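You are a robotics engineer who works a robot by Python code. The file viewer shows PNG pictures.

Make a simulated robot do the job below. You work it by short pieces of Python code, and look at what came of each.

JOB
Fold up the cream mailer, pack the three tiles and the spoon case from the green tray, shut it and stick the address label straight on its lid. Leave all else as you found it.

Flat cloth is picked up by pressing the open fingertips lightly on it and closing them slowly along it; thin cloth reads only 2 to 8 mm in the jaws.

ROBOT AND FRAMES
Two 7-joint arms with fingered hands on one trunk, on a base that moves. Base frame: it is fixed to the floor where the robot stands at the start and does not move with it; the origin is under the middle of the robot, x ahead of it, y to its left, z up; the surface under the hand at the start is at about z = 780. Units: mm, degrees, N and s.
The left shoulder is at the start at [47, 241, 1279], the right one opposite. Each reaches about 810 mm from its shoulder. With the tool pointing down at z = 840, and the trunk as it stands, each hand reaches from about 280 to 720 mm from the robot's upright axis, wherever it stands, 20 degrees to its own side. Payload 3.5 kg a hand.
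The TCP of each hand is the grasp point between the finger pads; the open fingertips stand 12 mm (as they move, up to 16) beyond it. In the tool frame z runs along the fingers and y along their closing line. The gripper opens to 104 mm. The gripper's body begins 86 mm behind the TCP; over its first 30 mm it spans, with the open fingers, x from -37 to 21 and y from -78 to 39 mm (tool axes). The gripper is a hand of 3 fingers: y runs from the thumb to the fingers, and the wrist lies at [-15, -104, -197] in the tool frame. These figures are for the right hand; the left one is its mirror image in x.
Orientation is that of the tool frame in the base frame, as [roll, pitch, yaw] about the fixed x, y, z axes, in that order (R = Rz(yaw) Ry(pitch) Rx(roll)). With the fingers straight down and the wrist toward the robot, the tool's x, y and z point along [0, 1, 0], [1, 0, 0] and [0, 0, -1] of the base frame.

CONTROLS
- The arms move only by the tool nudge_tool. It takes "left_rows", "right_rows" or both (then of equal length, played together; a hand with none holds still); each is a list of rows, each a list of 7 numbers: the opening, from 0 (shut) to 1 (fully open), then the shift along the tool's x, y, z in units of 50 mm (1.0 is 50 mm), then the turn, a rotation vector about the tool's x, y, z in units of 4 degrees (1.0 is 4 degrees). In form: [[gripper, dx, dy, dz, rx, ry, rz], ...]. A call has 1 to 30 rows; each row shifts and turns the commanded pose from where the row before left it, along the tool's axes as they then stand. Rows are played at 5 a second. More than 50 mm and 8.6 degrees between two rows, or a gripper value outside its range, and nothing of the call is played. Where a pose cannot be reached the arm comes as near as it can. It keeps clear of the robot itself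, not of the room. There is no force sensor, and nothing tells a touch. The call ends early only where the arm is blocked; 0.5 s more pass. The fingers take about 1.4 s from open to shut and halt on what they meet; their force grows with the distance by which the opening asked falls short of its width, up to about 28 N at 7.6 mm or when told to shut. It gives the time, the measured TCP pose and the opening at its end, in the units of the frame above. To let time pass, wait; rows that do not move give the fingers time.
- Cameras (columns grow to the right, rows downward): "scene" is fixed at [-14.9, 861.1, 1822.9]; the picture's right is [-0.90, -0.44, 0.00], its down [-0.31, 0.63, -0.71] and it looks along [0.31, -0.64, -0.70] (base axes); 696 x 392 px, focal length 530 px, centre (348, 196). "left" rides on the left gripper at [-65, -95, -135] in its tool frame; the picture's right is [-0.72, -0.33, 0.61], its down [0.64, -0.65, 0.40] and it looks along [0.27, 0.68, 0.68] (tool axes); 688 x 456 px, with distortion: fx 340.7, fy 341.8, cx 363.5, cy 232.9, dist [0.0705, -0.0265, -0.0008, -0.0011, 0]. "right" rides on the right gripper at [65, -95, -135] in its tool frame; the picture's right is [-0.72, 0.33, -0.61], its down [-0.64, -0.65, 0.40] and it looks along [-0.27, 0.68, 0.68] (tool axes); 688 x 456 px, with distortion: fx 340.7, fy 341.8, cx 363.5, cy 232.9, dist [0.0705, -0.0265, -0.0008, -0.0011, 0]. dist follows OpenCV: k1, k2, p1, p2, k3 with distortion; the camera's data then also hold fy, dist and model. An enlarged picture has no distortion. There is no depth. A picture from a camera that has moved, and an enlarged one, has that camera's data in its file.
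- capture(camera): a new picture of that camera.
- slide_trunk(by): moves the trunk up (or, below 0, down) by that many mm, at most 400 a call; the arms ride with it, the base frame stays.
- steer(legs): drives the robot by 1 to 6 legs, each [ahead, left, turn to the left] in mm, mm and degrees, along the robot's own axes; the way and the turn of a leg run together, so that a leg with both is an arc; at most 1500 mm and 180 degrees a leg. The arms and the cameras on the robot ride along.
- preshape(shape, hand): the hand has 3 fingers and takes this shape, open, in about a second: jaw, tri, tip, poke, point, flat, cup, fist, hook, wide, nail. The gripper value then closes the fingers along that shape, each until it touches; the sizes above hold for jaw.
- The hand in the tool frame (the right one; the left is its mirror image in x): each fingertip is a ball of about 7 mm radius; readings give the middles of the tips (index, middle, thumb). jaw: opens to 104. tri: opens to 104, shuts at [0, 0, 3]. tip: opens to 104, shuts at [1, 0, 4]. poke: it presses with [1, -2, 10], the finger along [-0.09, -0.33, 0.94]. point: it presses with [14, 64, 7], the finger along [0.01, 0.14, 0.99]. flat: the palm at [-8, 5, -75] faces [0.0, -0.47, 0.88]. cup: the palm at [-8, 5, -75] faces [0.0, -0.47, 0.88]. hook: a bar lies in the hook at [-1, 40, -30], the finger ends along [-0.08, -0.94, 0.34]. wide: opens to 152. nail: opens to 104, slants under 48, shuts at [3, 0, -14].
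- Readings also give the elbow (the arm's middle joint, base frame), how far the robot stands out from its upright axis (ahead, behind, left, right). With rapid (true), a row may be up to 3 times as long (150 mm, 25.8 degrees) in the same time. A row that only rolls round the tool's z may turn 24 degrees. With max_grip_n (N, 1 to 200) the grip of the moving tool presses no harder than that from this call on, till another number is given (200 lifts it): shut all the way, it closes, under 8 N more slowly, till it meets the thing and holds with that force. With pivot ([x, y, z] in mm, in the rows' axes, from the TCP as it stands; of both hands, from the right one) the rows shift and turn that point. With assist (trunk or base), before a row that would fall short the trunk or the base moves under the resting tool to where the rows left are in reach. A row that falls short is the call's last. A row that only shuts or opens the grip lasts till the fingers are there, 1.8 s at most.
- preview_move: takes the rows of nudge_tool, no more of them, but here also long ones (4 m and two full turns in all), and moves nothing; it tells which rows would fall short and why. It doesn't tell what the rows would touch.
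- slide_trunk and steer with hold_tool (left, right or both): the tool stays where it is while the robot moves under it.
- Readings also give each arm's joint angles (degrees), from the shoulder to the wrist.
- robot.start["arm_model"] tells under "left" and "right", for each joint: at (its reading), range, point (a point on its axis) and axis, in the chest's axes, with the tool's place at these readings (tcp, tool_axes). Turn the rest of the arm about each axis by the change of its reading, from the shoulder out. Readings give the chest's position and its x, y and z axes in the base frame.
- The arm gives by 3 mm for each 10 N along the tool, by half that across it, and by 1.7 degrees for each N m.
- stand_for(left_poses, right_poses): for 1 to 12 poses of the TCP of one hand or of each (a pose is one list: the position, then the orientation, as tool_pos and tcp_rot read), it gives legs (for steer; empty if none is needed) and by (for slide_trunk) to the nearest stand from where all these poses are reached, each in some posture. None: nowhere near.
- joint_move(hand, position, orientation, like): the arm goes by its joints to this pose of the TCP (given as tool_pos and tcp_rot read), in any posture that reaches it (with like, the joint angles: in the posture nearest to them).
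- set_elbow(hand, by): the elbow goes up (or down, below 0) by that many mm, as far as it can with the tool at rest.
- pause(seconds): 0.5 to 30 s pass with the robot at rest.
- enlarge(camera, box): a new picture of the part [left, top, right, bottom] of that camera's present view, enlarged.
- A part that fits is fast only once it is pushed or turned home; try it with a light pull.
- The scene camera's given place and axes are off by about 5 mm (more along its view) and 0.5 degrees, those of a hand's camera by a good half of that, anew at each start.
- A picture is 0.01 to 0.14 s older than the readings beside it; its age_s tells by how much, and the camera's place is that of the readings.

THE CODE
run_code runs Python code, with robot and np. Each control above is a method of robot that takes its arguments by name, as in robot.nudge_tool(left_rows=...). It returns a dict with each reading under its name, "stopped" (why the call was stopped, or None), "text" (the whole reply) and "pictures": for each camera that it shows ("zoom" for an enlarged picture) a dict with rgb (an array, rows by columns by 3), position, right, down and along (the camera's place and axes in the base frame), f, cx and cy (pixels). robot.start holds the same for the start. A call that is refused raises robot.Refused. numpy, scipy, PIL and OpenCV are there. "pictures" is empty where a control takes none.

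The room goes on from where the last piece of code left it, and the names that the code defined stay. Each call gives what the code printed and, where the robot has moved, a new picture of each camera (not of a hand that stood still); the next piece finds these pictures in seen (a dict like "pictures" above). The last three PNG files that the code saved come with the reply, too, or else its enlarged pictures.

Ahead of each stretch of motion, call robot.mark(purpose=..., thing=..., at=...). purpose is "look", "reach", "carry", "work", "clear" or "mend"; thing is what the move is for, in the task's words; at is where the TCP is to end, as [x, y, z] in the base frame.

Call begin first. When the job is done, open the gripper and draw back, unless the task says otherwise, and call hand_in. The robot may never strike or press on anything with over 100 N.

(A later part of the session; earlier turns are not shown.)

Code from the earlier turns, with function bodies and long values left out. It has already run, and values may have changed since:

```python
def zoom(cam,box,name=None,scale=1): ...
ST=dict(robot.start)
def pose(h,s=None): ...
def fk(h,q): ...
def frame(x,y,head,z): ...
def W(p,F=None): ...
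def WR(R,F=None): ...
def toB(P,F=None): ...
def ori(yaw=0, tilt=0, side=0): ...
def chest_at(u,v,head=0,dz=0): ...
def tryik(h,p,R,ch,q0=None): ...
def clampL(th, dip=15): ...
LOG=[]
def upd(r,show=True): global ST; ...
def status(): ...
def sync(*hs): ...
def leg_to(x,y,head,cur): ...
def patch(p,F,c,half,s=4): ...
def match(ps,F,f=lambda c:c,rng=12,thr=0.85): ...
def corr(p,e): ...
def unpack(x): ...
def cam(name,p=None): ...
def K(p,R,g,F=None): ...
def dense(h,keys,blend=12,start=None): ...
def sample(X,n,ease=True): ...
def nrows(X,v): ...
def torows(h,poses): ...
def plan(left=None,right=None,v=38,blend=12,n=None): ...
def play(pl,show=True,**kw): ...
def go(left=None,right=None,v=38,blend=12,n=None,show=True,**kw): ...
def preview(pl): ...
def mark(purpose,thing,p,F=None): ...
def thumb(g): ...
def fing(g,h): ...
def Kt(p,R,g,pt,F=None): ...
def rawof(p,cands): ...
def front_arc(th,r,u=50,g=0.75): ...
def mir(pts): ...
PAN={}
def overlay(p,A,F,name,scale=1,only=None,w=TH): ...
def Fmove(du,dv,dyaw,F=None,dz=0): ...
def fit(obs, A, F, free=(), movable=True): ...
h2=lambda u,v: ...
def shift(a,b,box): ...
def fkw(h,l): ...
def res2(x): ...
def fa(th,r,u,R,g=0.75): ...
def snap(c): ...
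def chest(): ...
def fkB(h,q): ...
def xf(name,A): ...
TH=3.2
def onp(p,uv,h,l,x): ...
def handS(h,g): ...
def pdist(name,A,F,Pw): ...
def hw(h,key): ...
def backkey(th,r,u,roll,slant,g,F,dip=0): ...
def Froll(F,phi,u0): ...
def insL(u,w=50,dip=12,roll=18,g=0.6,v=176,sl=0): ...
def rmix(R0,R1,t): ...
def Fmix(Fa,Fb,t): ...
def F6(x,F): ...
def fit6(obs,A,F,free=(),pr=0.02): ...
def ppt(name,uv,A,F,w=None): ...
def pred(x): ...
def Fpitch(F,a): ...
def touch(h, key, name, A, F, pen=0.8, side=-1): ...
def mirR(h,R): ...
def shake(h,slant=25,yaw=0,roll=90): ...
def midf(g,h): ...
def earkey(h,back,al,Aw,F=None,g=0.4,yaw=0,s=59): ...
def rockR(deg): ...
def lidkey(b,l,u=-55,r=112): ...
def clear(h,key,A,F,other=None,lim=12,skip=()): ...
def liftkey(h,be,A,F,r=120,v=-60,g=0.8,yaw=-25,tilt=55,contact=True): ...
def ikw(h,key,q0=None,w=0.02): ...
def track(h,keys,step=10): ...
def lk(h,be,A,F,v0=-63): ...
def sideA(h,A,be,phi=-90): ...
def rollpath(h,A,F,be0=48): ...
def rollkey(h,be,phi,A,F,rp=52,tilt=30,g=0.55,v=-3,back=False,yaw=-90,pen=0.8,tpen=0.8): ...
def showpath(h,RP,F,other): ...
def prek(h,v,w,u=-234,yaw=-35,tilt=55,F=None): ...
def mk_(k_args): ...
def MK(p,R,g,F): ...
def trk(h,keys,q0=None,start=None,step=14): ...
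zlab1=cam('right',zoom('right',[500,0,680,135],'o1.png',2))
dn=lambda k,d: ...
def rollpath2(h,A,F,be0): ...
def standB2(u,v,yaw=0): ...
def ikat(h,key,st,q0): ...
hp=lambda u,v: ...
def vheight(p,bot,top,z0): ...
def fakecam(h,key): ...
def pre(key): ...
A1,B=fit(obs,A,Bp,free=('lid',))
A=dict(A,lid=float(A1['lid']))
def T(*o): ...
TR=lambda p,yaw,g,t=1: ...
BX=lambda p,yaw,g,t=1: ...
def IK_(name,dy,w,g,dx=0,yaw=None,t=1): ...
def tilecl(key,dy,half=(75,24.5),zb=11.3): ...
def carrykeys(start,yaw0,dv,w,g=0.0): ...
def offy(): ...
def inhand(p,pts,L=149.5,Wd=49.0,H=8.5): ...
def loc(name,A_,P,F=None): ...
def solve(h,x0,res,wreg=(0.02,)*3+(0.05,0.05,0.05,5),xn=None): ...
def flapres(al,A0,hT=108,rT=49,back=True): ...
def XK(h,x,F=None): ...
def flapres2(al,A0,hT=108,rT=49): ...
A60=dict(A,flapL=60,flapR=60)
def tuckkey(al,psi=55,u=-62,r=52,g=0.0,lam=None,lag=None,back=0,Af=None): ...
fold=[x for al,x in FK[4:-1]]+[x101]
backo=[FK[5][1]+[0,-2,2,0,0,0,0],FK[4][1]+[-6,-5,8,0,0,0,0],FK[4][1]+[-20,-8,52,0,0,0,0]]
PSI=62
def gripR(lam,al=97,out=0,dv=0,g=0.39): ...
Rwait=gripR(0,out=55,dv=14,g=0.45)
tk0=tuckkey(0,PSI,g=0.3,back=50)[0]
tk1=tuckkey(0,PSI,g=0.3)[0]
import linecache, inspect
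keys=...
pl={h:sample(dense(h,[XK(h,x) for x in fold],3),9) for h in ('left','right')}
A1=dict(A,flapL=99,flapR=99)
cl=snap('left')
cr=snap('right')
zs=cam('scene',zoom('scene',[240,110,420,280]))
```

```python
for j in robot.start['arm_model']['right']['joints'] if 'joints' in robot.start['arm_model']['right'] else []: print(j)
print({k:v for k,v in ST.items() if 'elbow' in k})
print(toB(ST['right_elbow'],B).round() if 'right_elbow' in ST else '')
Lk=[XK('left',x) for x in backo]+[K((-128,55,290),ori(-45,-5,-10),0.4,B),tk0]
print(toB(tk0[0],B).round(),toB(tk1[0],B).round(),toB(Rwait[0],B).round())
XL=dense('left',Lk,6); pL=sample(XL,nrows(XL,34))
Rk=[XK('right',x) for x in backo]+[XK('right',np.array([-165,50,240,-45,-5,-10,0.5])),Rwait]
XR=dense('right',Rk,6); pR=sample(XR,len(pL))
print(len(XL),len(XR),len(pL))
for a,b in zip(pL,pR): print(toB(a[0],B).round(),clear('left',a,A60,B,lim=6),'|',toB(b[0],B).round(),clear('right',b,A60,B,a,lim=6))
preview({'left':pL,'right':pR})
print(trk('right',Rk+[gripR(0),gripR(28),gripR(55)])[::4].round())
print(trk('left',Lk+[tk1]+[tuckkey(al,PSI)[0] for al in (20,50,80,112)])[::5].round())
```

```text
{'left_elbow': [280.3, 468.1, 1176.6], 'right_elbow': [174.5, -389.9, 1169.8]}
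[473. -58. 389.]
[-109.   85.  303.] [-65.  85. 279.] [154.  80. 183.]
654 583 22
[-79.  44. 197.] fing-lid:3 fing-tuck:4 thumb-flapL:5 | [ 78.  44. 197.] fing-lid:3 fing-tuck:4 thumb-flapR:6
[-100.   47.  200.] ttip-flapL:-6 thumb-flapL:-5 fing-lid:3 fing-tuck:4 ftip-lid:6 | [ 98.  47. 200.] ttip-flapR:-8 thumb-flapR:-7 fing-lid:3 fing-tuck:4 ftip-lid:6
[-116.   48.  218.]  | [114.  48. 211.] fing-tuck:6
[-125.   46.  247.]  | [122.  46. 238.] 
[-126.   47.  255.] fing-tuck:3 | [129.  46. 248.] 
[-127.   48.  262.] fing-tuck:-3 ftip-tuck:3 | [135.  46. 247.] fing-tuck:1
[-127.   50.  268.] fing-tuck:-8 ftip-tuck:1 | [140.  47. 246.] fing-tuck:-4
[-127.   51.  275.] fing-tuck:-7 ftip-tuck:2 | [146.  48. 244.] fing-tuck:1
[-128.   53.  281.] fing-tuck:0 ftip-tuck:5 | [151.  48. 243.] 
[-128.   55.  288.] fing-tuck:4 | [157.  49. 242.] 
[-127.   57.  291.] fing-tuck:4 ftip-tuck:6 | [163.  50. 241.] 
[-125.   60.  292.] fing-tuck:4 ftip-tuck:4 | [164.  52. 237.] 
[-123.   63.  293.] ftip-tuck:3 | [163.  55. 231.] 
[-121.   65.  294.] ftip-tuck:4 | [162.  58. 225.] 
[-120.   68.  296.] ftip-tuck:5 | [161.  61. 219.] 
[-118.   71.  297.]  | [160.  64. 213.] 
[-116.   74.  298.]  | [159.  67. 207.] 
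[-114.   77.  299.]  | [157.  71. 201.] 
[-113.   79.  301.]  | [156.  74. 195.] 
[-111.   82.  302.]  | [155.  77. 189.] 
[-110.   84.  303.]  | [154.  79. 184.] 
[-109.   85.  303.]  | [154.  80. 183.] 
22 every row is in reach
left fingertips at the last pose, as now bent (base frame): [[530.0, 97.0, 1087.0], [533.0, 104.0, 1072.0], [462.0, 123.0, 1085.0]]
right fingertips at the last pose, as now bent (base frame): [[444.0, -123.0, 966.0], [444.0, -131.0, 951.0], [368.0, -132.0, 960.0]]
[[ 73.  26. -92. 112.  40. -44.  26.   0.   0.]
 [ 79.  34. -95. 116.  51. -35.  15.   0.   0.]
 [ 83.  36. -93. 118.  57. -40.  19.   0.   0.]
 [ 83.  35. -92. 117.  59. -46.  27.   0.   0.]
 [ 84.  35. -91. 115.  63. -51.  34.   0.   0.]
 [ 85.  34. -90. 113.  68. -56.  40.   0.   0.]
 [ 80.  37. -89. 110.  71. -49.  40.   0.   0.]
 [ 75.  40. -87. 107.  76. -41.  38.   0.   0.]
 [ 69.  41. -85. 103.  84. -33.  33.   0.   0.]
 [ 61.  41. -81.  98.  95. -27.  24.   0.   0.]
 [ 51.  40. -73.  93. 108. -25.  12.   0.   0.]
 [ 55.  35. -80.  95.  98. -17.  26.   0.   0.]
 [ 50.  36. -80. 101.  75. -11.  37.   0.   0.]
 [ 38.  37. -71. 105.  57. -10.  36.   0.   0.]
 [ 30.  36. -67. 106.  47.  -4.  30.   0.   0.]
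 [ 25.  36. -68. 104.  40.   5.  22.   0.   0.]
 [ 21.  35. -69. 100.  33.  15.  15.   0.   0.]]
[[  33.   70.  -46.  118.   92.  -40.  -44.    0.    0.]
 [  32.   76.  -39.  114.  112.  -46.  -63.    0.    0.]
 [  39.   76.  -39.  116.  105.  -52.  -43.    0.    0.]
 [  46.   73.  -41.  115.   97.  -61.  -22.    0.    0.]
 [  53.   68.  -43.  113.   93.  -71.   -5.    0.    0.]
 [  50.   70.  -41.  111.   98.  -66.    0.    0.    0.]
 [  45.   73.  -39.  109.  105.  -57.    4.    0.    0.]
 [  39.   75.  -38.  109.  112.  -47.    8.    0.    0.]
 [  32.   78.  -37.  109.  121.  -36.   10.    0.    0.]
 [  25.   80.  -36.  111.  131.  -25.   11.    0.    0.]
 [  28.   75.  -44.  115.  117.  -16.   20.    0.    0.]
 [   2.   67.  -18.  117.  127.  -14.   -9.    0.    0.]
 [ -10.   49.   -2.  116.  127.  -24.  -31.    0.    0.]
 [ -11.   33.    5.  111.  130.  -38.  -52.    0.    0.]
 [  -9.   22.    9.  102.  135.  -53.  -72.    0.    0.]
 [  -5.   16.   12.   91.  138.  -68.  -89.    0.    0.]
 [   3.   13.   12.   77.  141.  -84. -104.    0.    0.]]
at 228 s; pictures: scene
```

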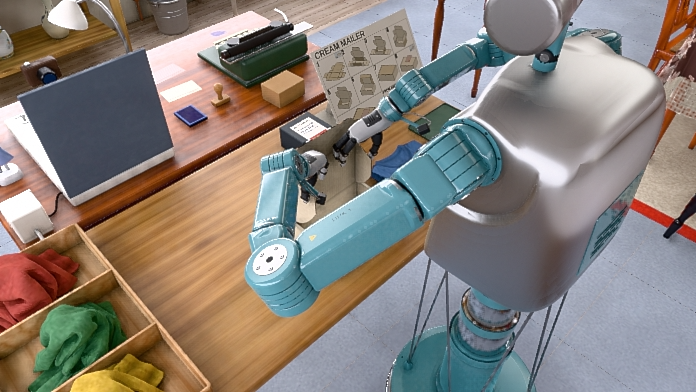

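```python
bo=[backo[0],backo[1],np.array([-128,44,240,-77,13,8,0.56])]
Lk=[XK('left',x) for x in bo]+[XK('left',np.array([-152,42,268,-64,6,-2,0.5])),XK('left',np.array([-150,62,298,-38,-4,-20,0.4])),tk0]
Rk=[XK('right',x) for x in bo]+[XK('right',np.array([-160,42,248,-64,6,-2,0.5])),XK('right',np.array([-178,55,235,-42,-5,-15,0.47])),Rwait]
p0={h:sample(dense(h,ks[:2],3),4,False) for h,ks in (('left',Lk),('right',Rk))}
XL=dense('left',Lk[2:],8,start=Lk[1]); XR=dense('right',Rk[2:],8,start=Rk[1]); n=nrows(XL,36)
pL=p0['left']+sample(XL,n); pR=p0['right']+sample(XR,n)
for a,b in zip(pL,pR): print(toB(a[0],B).round(),clear('left',a,A60,B,lim=8),'|',toB(b[0],B).round(),clear('right',b,A60,B,a,lim=8))
preview({'left':pL,'right':pR})
print(trk('right',Rk+[gripR(0),gripR(28),gripR(55)])[::8].round())
print(trk('left',Lk+[tk1]+[tuckkey(al,PSI)[0] for al in (20,50,80,112)])[::8].round())
am=robot.start['arm_model']['right']; print(am if not isinstance(am,dict) else {k:(v if k!='joints' else [j['range'] for j in v]) for k,v in am.items()})
```

```text
[-84.  45. 197.] thumb-flapL:1 fing-lid:3 fing-tuck:4 ttip-flapL:4 ftip-lid:6 | [ 84.  45. 197.] thumb-flapR:1 fing-lid:3 fing-tuck:4 ttip-flapR:4 ftip-lid:6
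[-96.  46. 199.] thumb-flapL:-8 ttip-flapL:-8 fing-lid:3 fing-tuck:4 ftip-lid:5 | [ 96.  46. 199.] thumb-flapR:-8 ttip-flapR:-8 fing-lid:3 fing-tuck:4 ftip-lid:5
[-104.   47.  202.] ttip-flapL:-2 thumb-flapL:0 fing-lid:4 fing-tuck:4 ftip-lid:6 | [104.  47. 202.] ttip-flapR:-2 thumb-flapR:0 fing-lid:4 fing-tuck:4 ftip-lid:6
[-112.   48.  205.] fing-lid:5 fing-tuck:5 ftip-lid:6 ttip-flapL:6 | [112.  48. 205.] fing-lid:5 fing-tuck:5 ftip-lid:6 ttip-flapR:6
[-116.   47.  213.] fing-tuck:6 fing-lid:7 ftip-lid:8 | [115.  48. 212.] fing-tuck:6 fing-lid:7 ftip-lid:7
[-126.   45.  236.]  | [125.  45. 233.] 
[-137.   43.  251.] fing-tuck:6 | [138.  43. 242.] fing-tuck:7
[-148.   42.  263.] fing-tuck:8 | [150.  43. 245.] fing-tuck:7
[-152.   45.  272.]  | [160.  43. 247.] 
[-151.   49.  278.]  | [165.  45. 245.] 
[-151.   53.  285.]  | [169.  48. 242.] 
[-150.   58.  292.]  | [173.  51. 239.] 
[-150.   62.  298.]  | [177.  54. 235.] 
[-145.   65.  299.]  | [176.  58. 230.] 
[-140.   68.  299.]  | [172.  61. 223.] 
[-135.   71.  300.]  | [169.  64. 216.] 
[-129.   74.  300.]  | [166.  67. 210.] 
[-124.   76.  301.]  | [163.  70. 203.] 
[-119.   79.  302.]  | [160.  74. 196.] 
[-114.   82.  302.]  | [157.  77. 190.] 
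[-110.   84.  303.]  | [155.  79. 185.] 
[-109.   85.  303.]  | [154.  80. 183.] 
22 every row is in reach
left fingertips at the last pose, as now bent (base frame): [[530.0, 97.0, 1087.0], [533.0, 104.0, 1072.0], [462.0, 123.0, 1085.0]]
right fingertips at the last pose, as now bent (base frame): [[444.0, -122.0, 966.0], [444.0, -131.0, 951.0], [368.0, -132.0, 960.0]]
[[ 73.  26. -92. 112.  40. -44.  26.   0.   0.]
 [ 84.  37. -94. 117.  63. -39.  16.   0.   0.]
 [ 85.  38. -93. 115.  70. -48.  31.   0.   0.]
 [ 81.  40. -91. 109.  75. -45.  39.   0.   0.]
 [ 68.  42. -86. 101.  90. -29.  30.   0.   0.]
 [ 53.  38. -77.  94. 108. -21.  15.   0.   0.]
 [ 45.  37. -76. 103.  64. -10.  39.   0.   0.]
 [ 27.  36. -67. 105.  42.   0.  27.   0.   0.]]
[[  33.   70.  -46.  118.   92.  -40.  -44.    0.    0.]
 [  37.   77.  -39.  113.  111.  -53.  -53.    0.    0.]
 [  46.   74.  -40.  110.  105.  -63.  -25.    0.    0.]
 [  51.   71.  -41.  105.  103.  -69.   -3.    0.    0.]
 [  42.   75.  -39.  106.  114.  -52.    5.    0.    0.]
 [  31.   79.  -38.  109.  127.  -33.    9.    0.    0.]
 [  30.   75.  -46.  115.  118.  -15.   19.    0.    0.]
 [  -7.   57.   -8.  117.  128.  -19.  -23.    0.    0.]
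 [ -11.   31.    6.  109.  132.  -40.  -57.    0.    0.]
 [  -6.   17.   11.   94.  138.  -64.  -86.    0.    0.]
 [   6.   13.   12.   70.  142.  -90. -110.    0.    0.]]
{'at': [-17.38, 26.8, 52.92, 122.94, 55.42, -88.64, -20.65], 'range': [[-66.0, 170.0], [-23.0, 147.0], [-147.0, 147.0], [2.0, 144.0], [-164.0, 164.0], [-115.0, 115.0], [-172.0, 172.0]], 'point': [[20.0, -173.5, 0.0], [20.0, -240.5, 0.0], [-4.1, -281.3, -77.1], [-40.8, -397.0, -252.2], [27.4, -450.4, -216.8], [163.3, -517.1, -103.2], [199.7, -517.1, -144.4]], 'axis': [[0.0, -1.0, 0.0], [-0.9543, 0.0, 0.2987], [-0.2667, -0.4508, -0.8519], [-0.6802, -0.5382, 0.4977], [0.718, -0.3525, 0.6001], [-0.2646, -0.9358, -0.2331], [0.6606, 0.0003, -0.7508]], 'slides': [False, False, False, False, False, False, False], 'tcp': [282.4, -501.9, -291.9], 'tool_axes': [[-0.0002, 1.0, 0.0002], [0.9971, 0.0001, 0.0757], [0.0757, 0.0002, -0.9971]]}
at 228 s; pictures: scene
```

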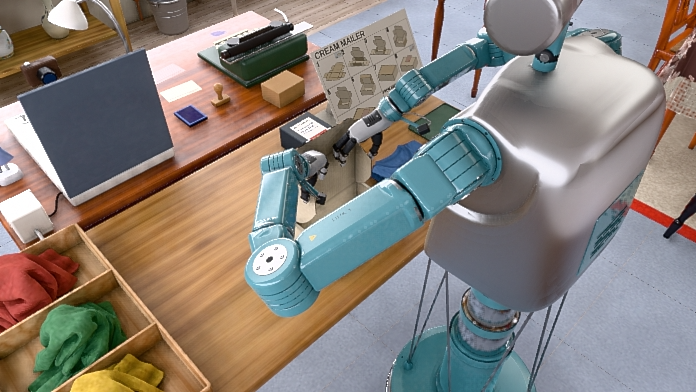

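```python
mark('reach','tuck flap of the lid',toB(tk0[0],B),B)
r=play({'left':pL,'right':pR})
cl=snap('left'); cr=snap('right'); zs=cam('scene',zoom('scene',[220,70,420,270]))
overlay(zs,A60,B,'o1.png',2); overlay(cl,A60,B,'o2.png',2); overlay(cr,A60,B,'o3.png',2)
```

```text
left B [-109.1   85.3  302.8] err [-0.   0.2 -0.2] rerr [-0.   0.1 -0.1] w 30.7 q [28, 80, -39, 112, 133, -24, 10] tips [[-5.6, 21.8, 3.5], [11.4, 23.1, 3.8], [0.5, -24.2, 2.8]]
right B [153.8  79.6 182.8] err [-0.1 -0.3 -0.1] rerr [ 0.1 -0.3  0.1] w 47.3 q [52, 40, -75, 93, 112, -23, 10] tips [[6.4, 31.0, 4.5], [-11.5, 29.3, 4.9], [-0.2, -30.2, 2.9]]
t 232.6 chest [ 140. -341.  501.]
at 233 s; pictures: scene, right, left, o1.png, o2.png, o3.png
```

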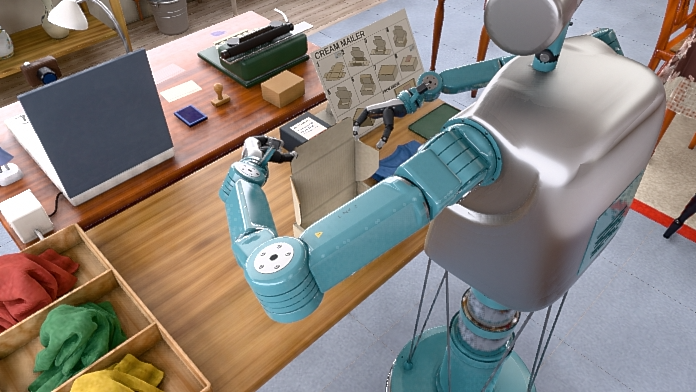

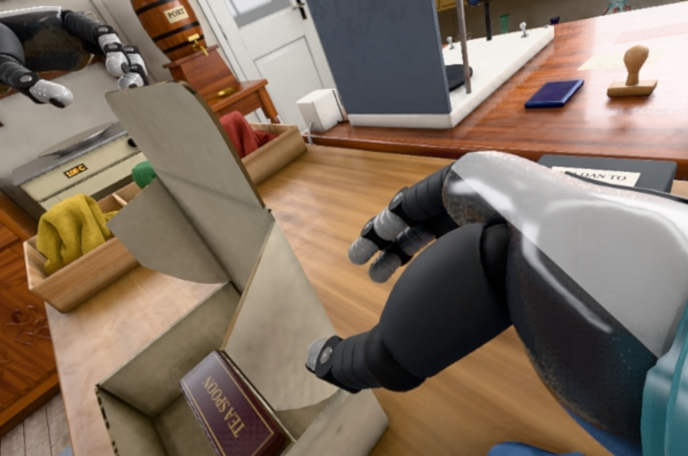

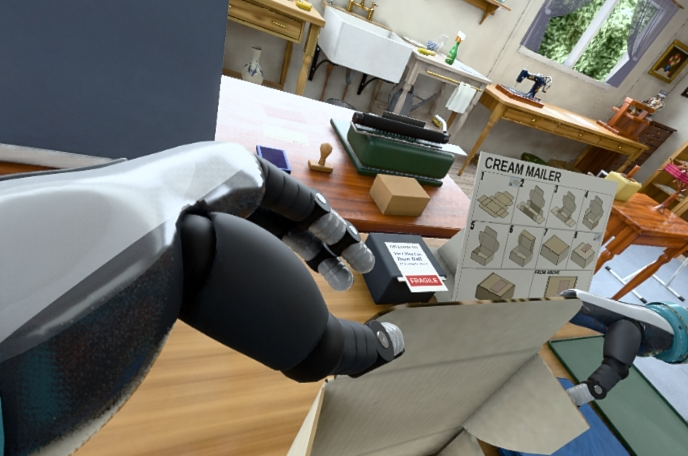

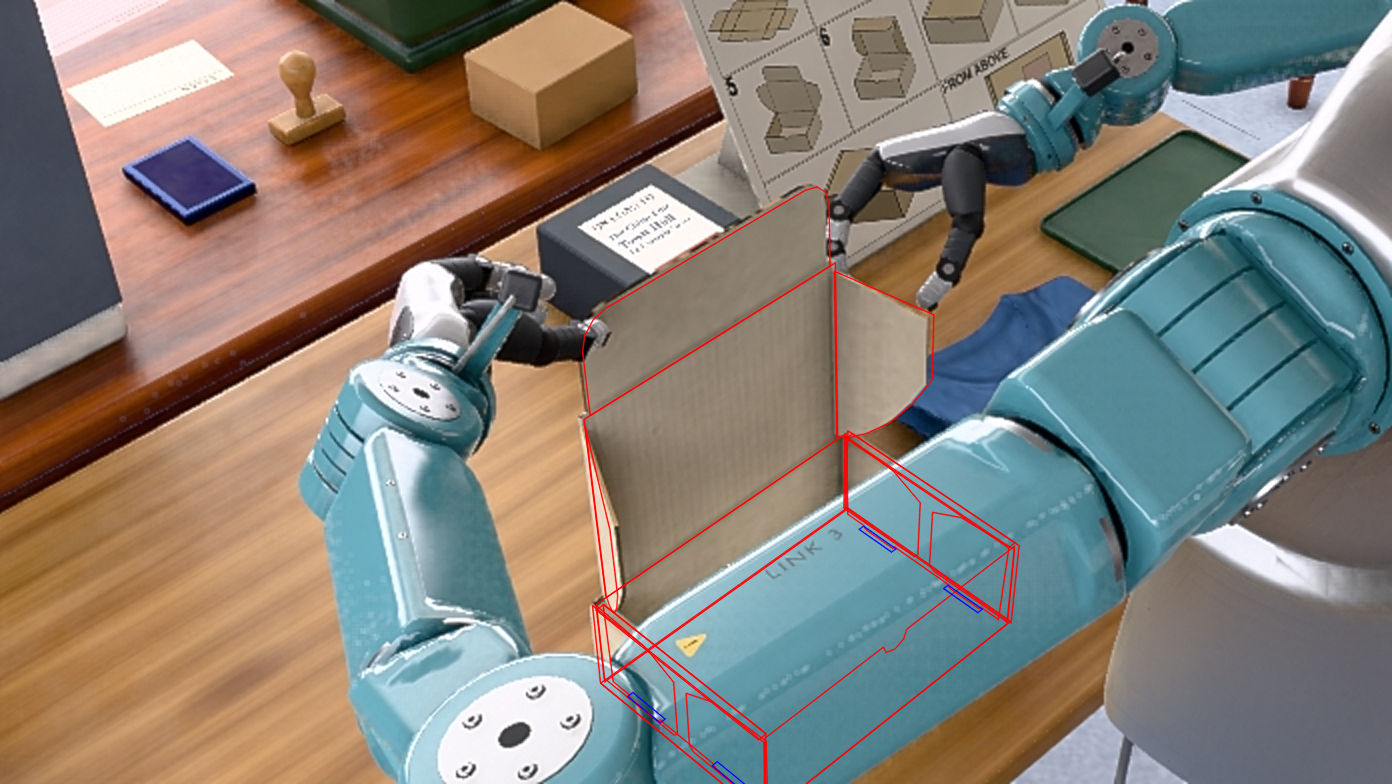

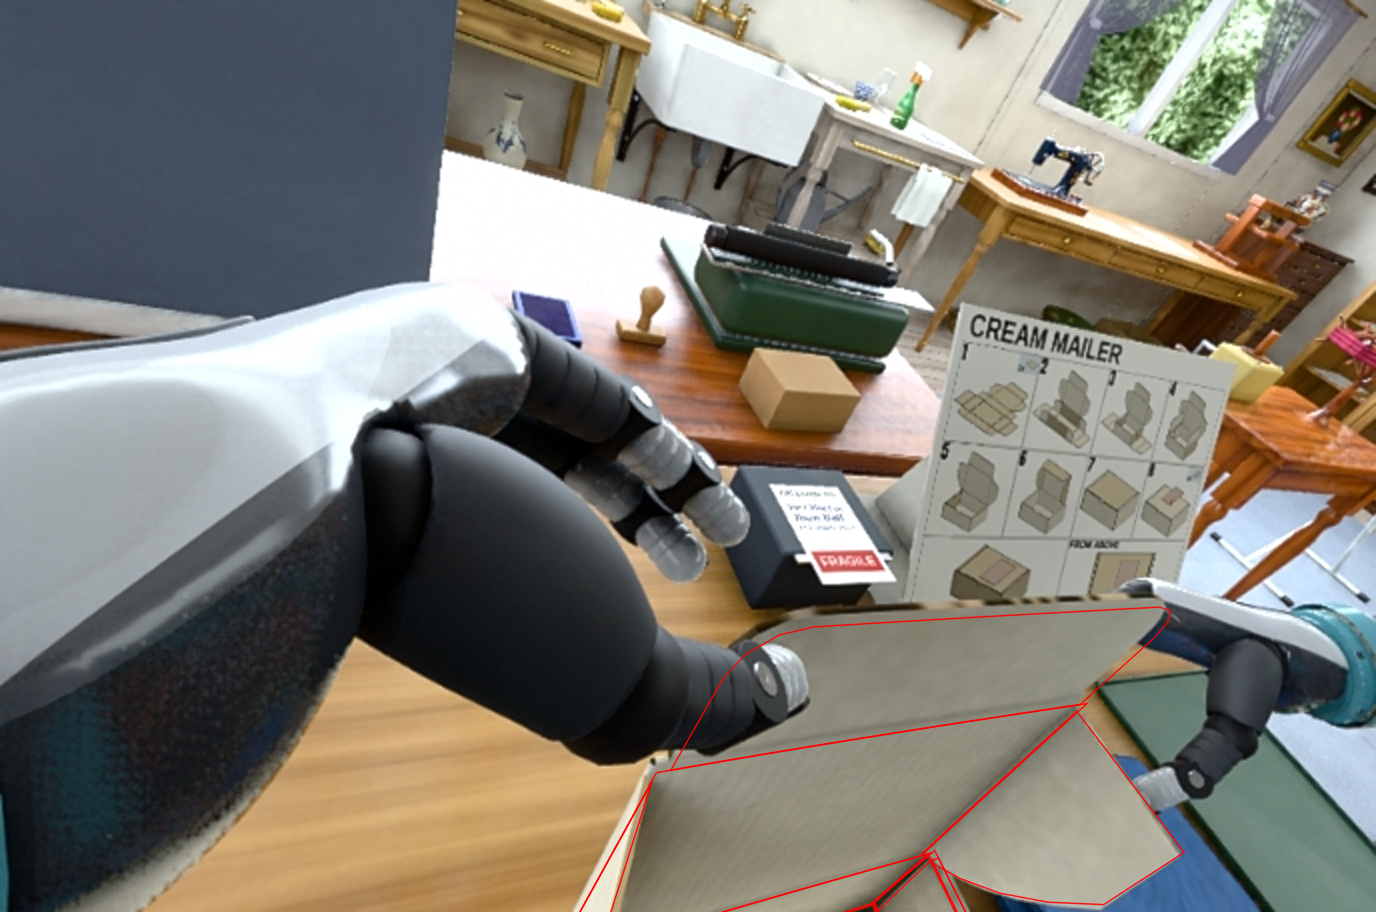

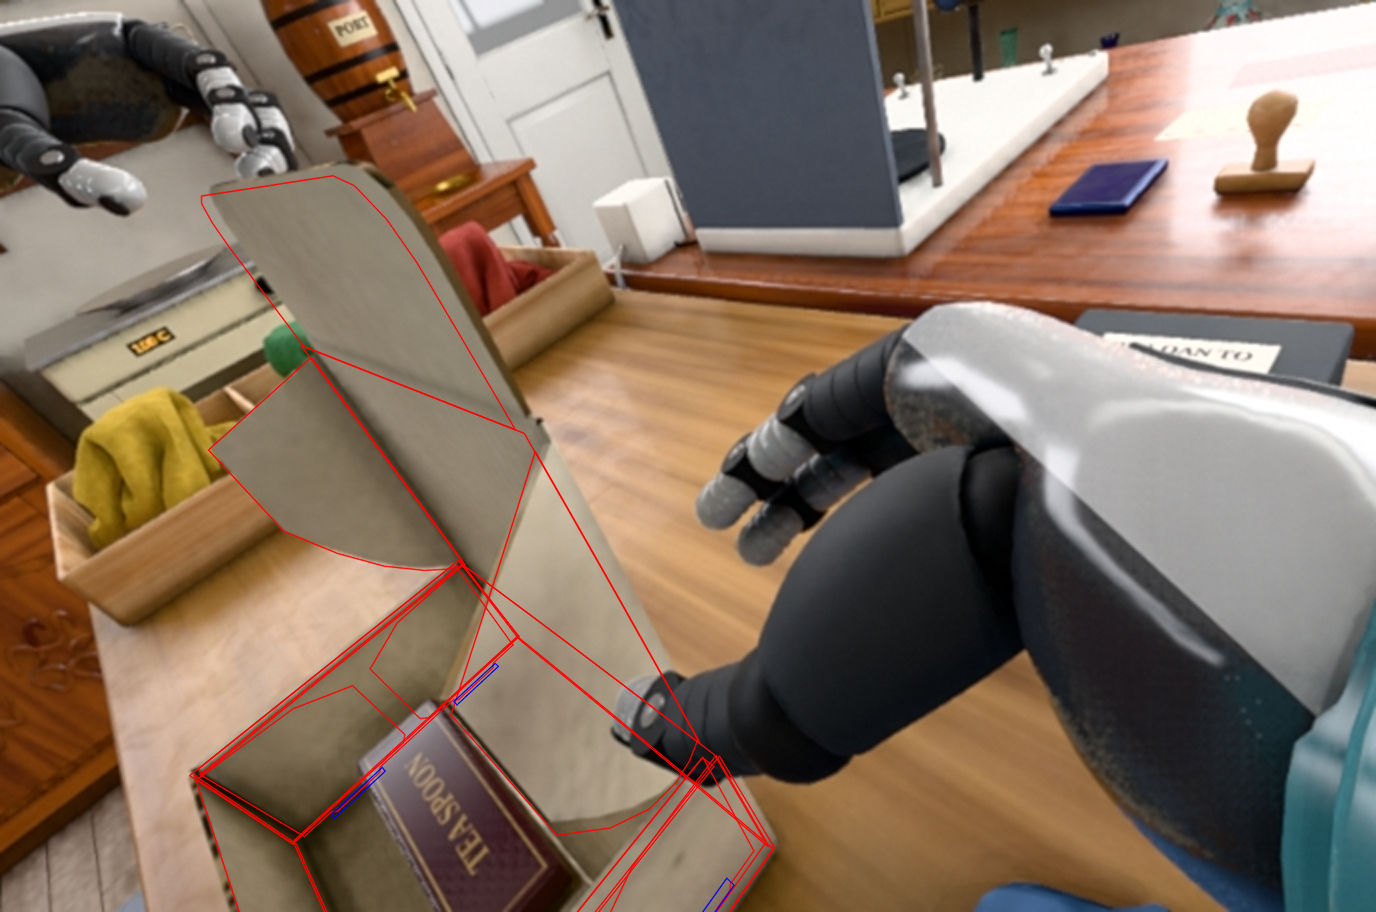

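```python
zlab2=cam('left',zoom('left',[350,222,470,312],'z1.png',2))
zcard2=cam('left',zoom('left',[450,210,620,310],'z2.png',2))
print(zlab2['rgb'].shape)
```

```text
(452, 688, 3)
at 233 s; pictures: z1.png, z2.png
```

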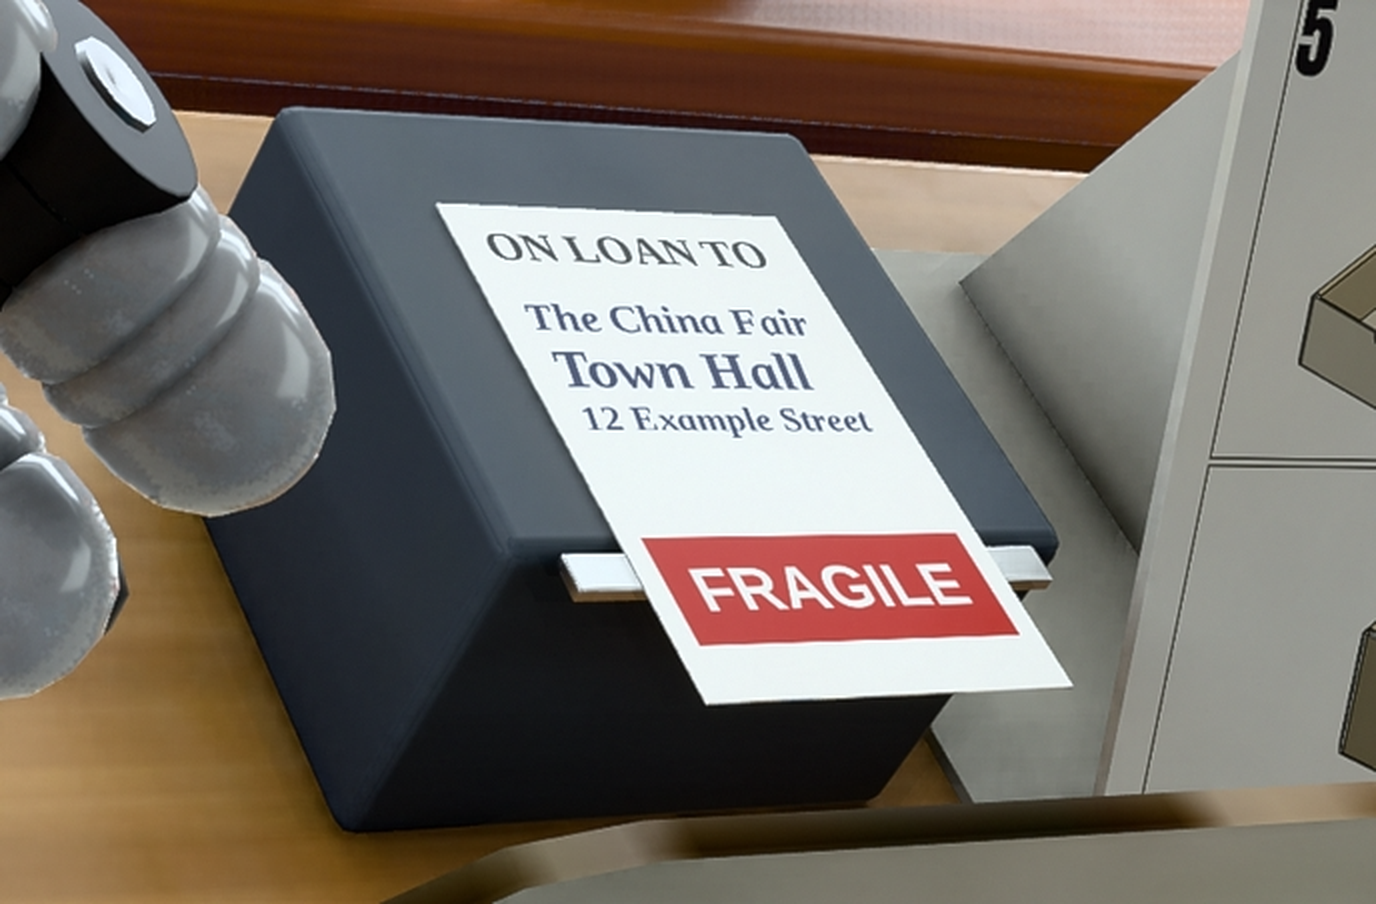

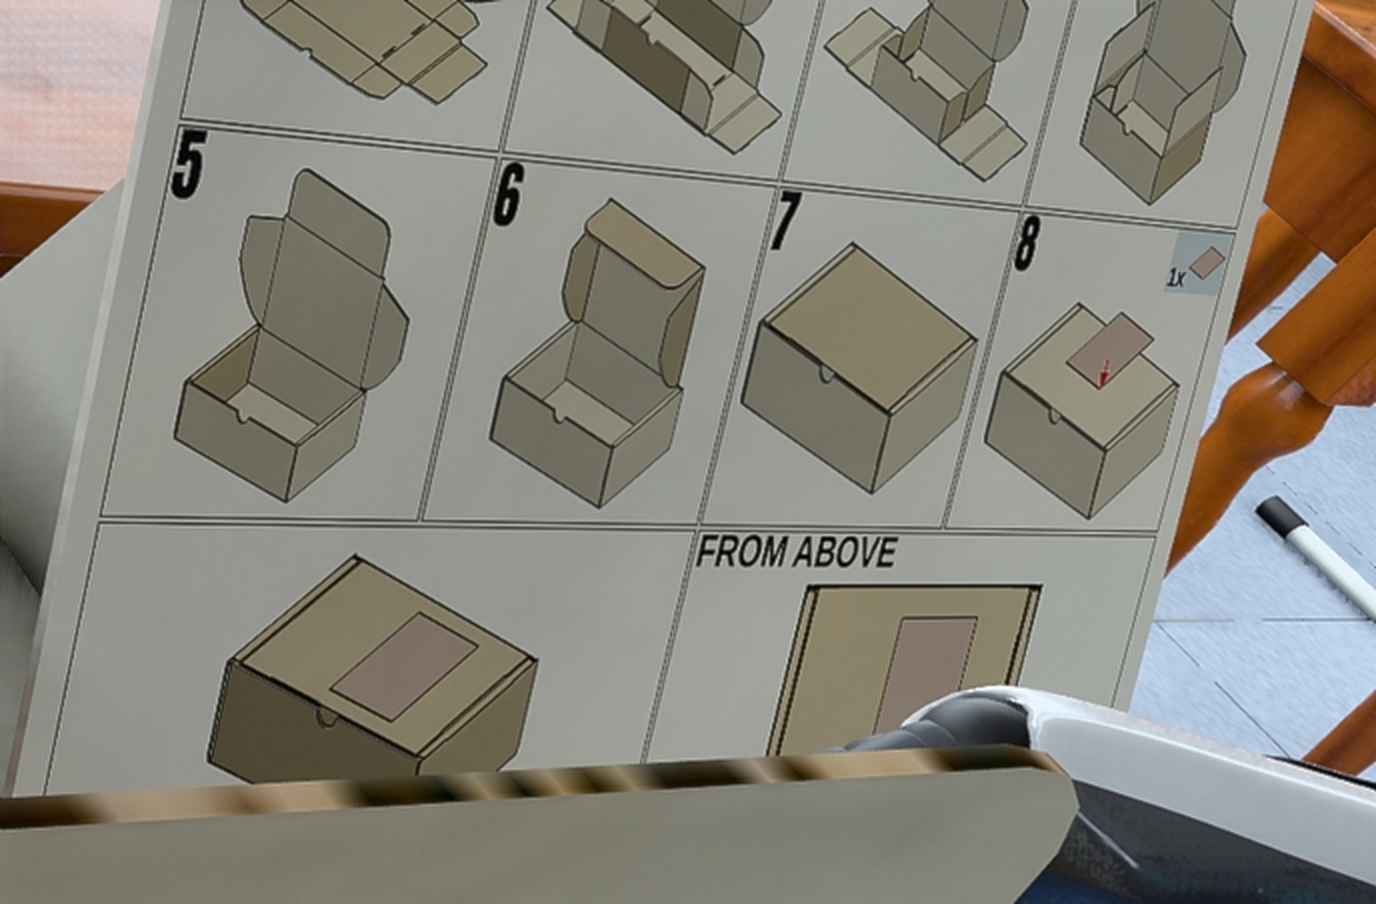

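```python
c2=[(436,203),(776,217),(1073,686),(706,704)]; c1=[(500,147),(958,208),(980,487),(438,400)]
for a,b in zip(c1,c2): print(T((zlab1,*a),(zlab2,*b)))
A['lid']=-1.6
tk1=tuckkey(0,PSI,g=0.3)[0]
pin=sample(dense('left',[tk1],0),4)+[(tk1[0],tk1[1],0.0)]*2
ks=[tuckkey(al,PSI)[0] for al in (10,20,35,50)]
pf=sample(dense('left',ks,3,start=pin[-1]),10)
preview({'left':pin+pf})
mark('reach','tuck flap of the lid',toB(tk1[0],B),B)
play({'left':pin})
```

```text
(array([251.8, 449.7,  75.3]), [0.6, 0.6])
(array([327.9, 450.9,  75.4]), [0.9, 0.9])
(array([330. , 337.1,  75.1]), [1.0, 1.0])
(array([253.8, 335.6,  74.9]), [0.7, 0.7])
16 every row is in reach
left fingertips at the last pose, as now bent (base frame): [[465.0, 72.0, 1063.0], [477.0, 77.0, 1052.0], [436.0, 86.0, 1028.0]]
left B [-65.3  85.6 278.9] err [-0.3 -0.5 -0.5] rerr [ 0.3  0.2 -0.1] w 0.0 q [34, 75, -49, 115, 114, -18, 25] tips [[-5.6, 6.7, 4.3], [11.4, 6.8, 4.0], [0.1, -4.2, 2.6]]
right B [154.1  79.6 182.9] err [ 0.1 -0.4 -0. ] rerr [ 0.1 -0.3  0.1] w 47.3 q [52, 40, -75, 93, 112, -23, 10] tips [[6.4, 31.0, 4.5], [-11.5, 29.3, 4.9], [-0.2, -30.2, 2.9]]
t 235.8 chest [ 140. -341.  501.]
at 236 s; pictures: scene, left
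```

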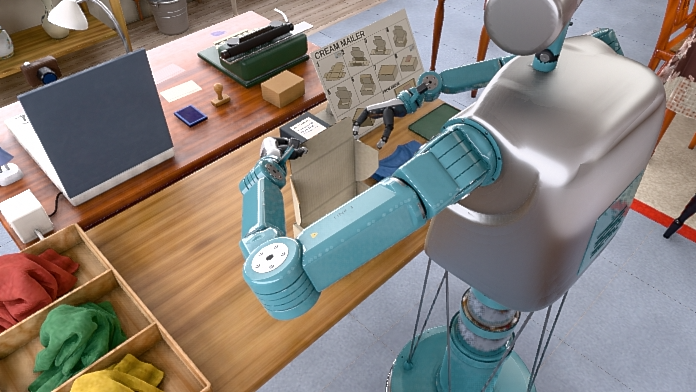

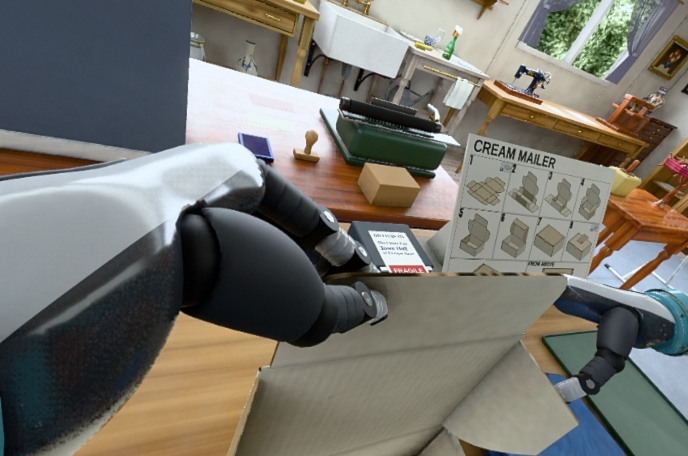

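```python
mark('work','tuck flap of the lid',toB(pf[-1][0],B),B)
play({'left':pf})
A1=tuckkey(50,PSI)[1]; print(A1['lid'])
cl=snap('left'); cr=snap('right'); zs=cam('scene',zoom('scene',[240,90,420,260]))
overlay(zs,A1,B,'o1.png',2); overlay(cl,A1,B,'o2.png',2); overlay(cr,A1,B,'o3.png',2)
```

```text
left B [-65.5  50.9 270.7] err [-0.6 -1.3  6.8] rerr [ 0.1 -0.3  0.4] w 0.0 q [-12, 38, 4, 113, 132, -33, -50] tips [[-5.4, 11.0, 4.2], [11.1, 5.1, 2.9], [-4.1, -1.3, 2.0]]
right B [154.1  80.2 182.4] err [ 0.1  0.3 -0.5] rerr [ 0.1 -0.3  0.1] w 47.3 q [52, 40, -75, 93, 112, -23, 10] tips [[6.4, 31.0, 4.5], [-11.5, 29.3, 4.9], [-0.2, -30.2, 2.9]]
t 238.0 chest [ 141. -341.  499.]
-4.054545454545455
at 238 s; pictures: scene, left, o1.png, o2.png, o3.png
```

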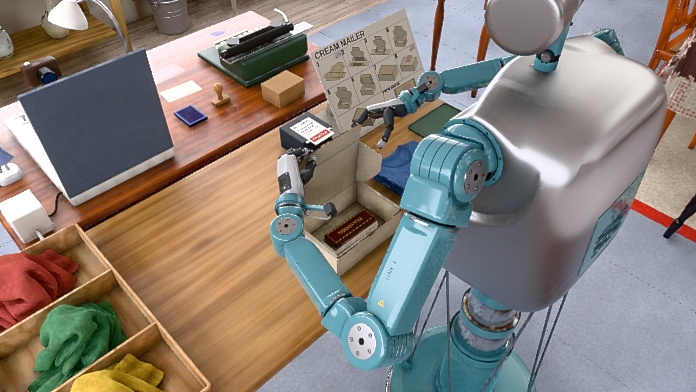

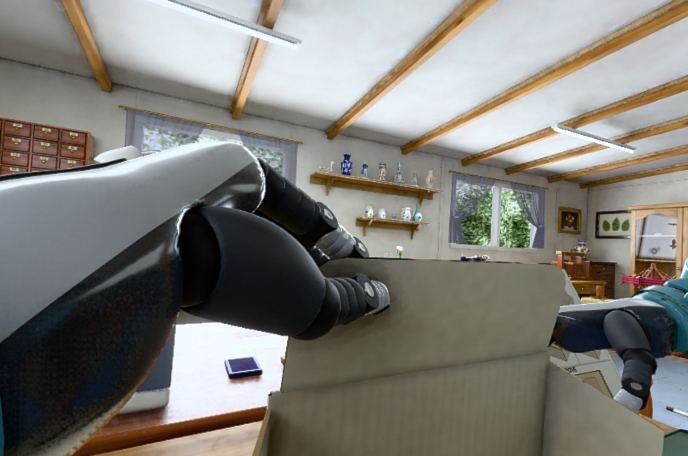

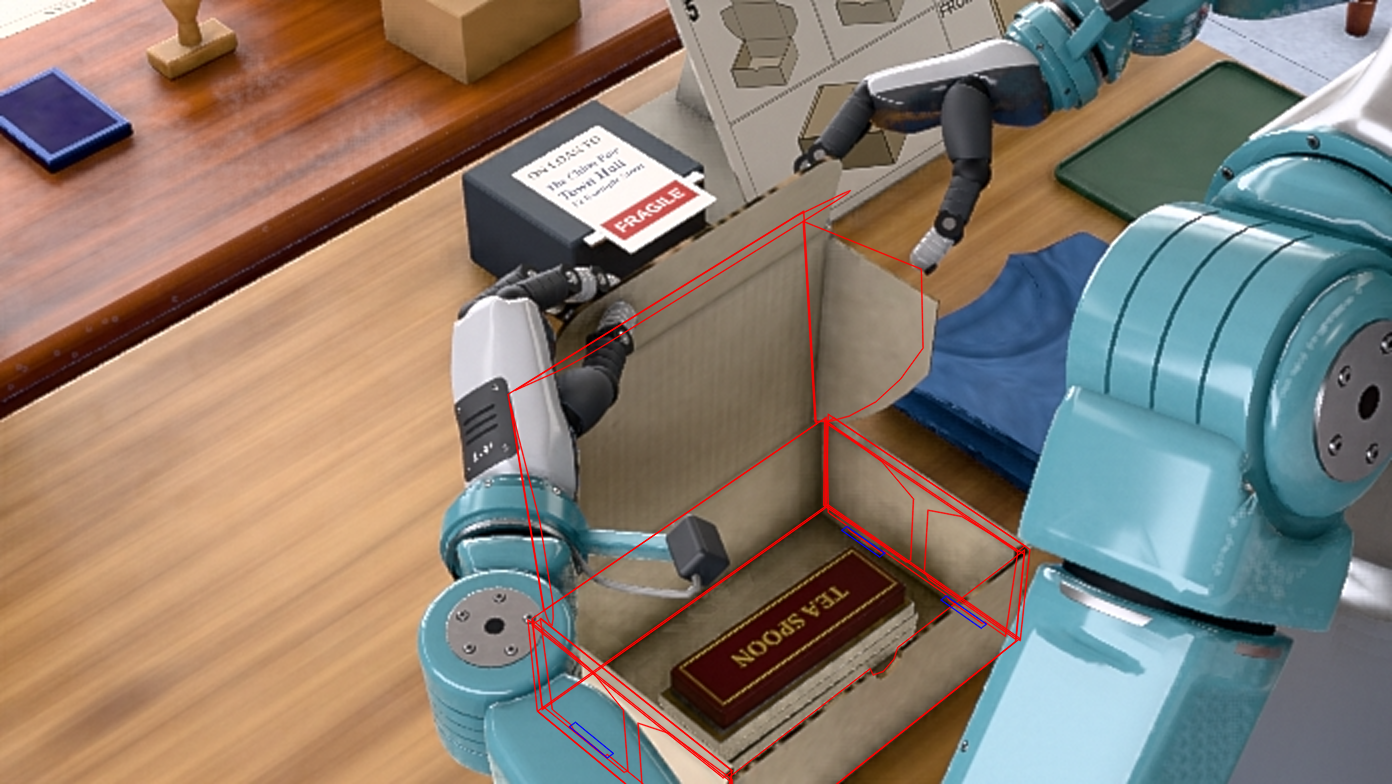

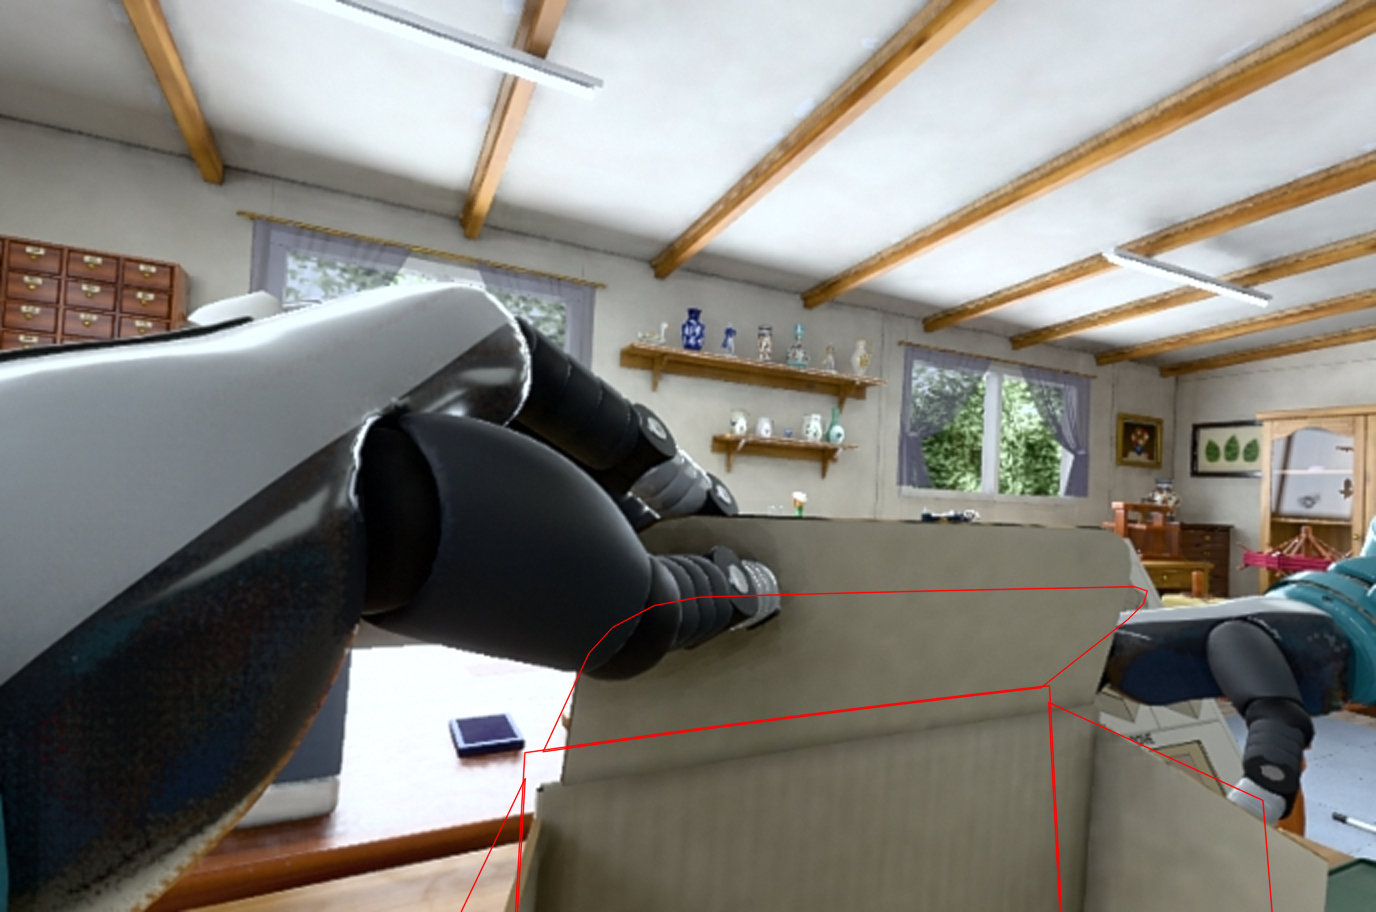

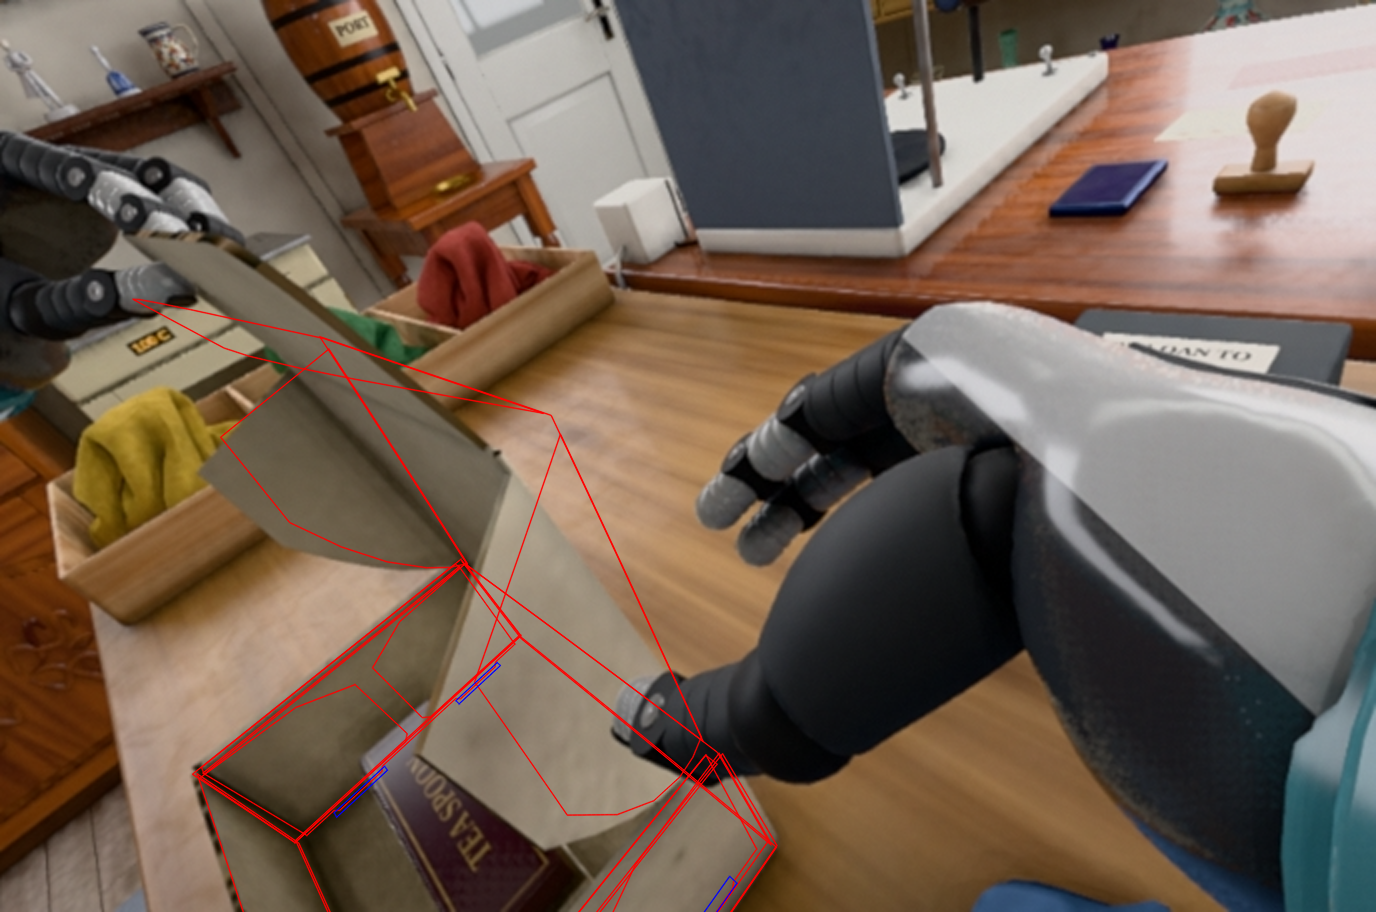

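```python
obs=[(cl,'lid',(-104.6,300.4),h2(537,786)),(cl,'lid',(104.6,300.4),h2(1099,707)),(cl,'flapR',(169.8,270.8),h2(1328,866)),
     (cr,'lid',(104.6,300.4),h2(492,457)),(cr,'flapL',(-169.8,270.8),h2(199,471)),(cr,'flapR',(169.8,216.6),h2(545,850)),
     (zs,'flapR',(169.8,270.8),h2(935,300)),(zs,'flapR',(169.8,216.6),h2(929,376)),
     (cl,'tuck',(79.7,368.4),h2(1100,528)),(cl,'tuck',(-79.7,368.4),h2(692,518)),(zs,'tuck',(79.7,368.4),h2(828,162))]
A2,_=fit(obs,dict(A,lid=4,tuck=15,flapL=60,flapR=60),B,('lid','tuck','flapL','flapR'),movable=False)
overlay(zs,A2,B,'o1.png',2); overlay(cl,A2,B,'o2.png',2); overlay(cr,A2,B,'o3.png',2)
P,R=pose('left'); tips=P+np.array(ST['left_fingertips'])@R.T
print((loc('tuck',A2,tips)-[0,300.4,TH/2]).round(1))
print(clear('left',(P,R,0.0),A2,B,lim=15))
for l in LOG[-4:]: print(l['t'],l['left_tool_pos'] if 'left_tool_pos' in l else list(l.keys())[:12], l['chest position'])
```

```text
shift [0. 0. 0.] {'lid': np.float64(4.1), 'tuck': np.float64(11.1), 'flapL': np.float64(59.1), 'flapR': np.float64(66.1)} res mm [1.9 2.8 4.3 1.9 1.5 4.8 2.9 1.3 2.4 2.2 2.3]
[[-59.3  55.3  -2.1]
 [-68.2  40.2  -2.9]
 [-61.8  49.7   8.9]]
fing-tuck:-7 ftip-tuck:-7 ttip-tuck:4 thumb-tuck:11
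226.7 [446.3, 91.9, 978.0] [14.3, 17.1, 1281.3]
232.6 [498.1, 115.2, 1083.6] [14.2, 17.1, 1281.7]
235.8 [484.3, 73.6, 1059.7] [14.3, 16.9, 1281.7]
238.0 [451.5, 85.0, 1051.5] [14.3, 15.6, 1280.2]
at 238 s; pictures: o1.png, o2.png, o3.png
```

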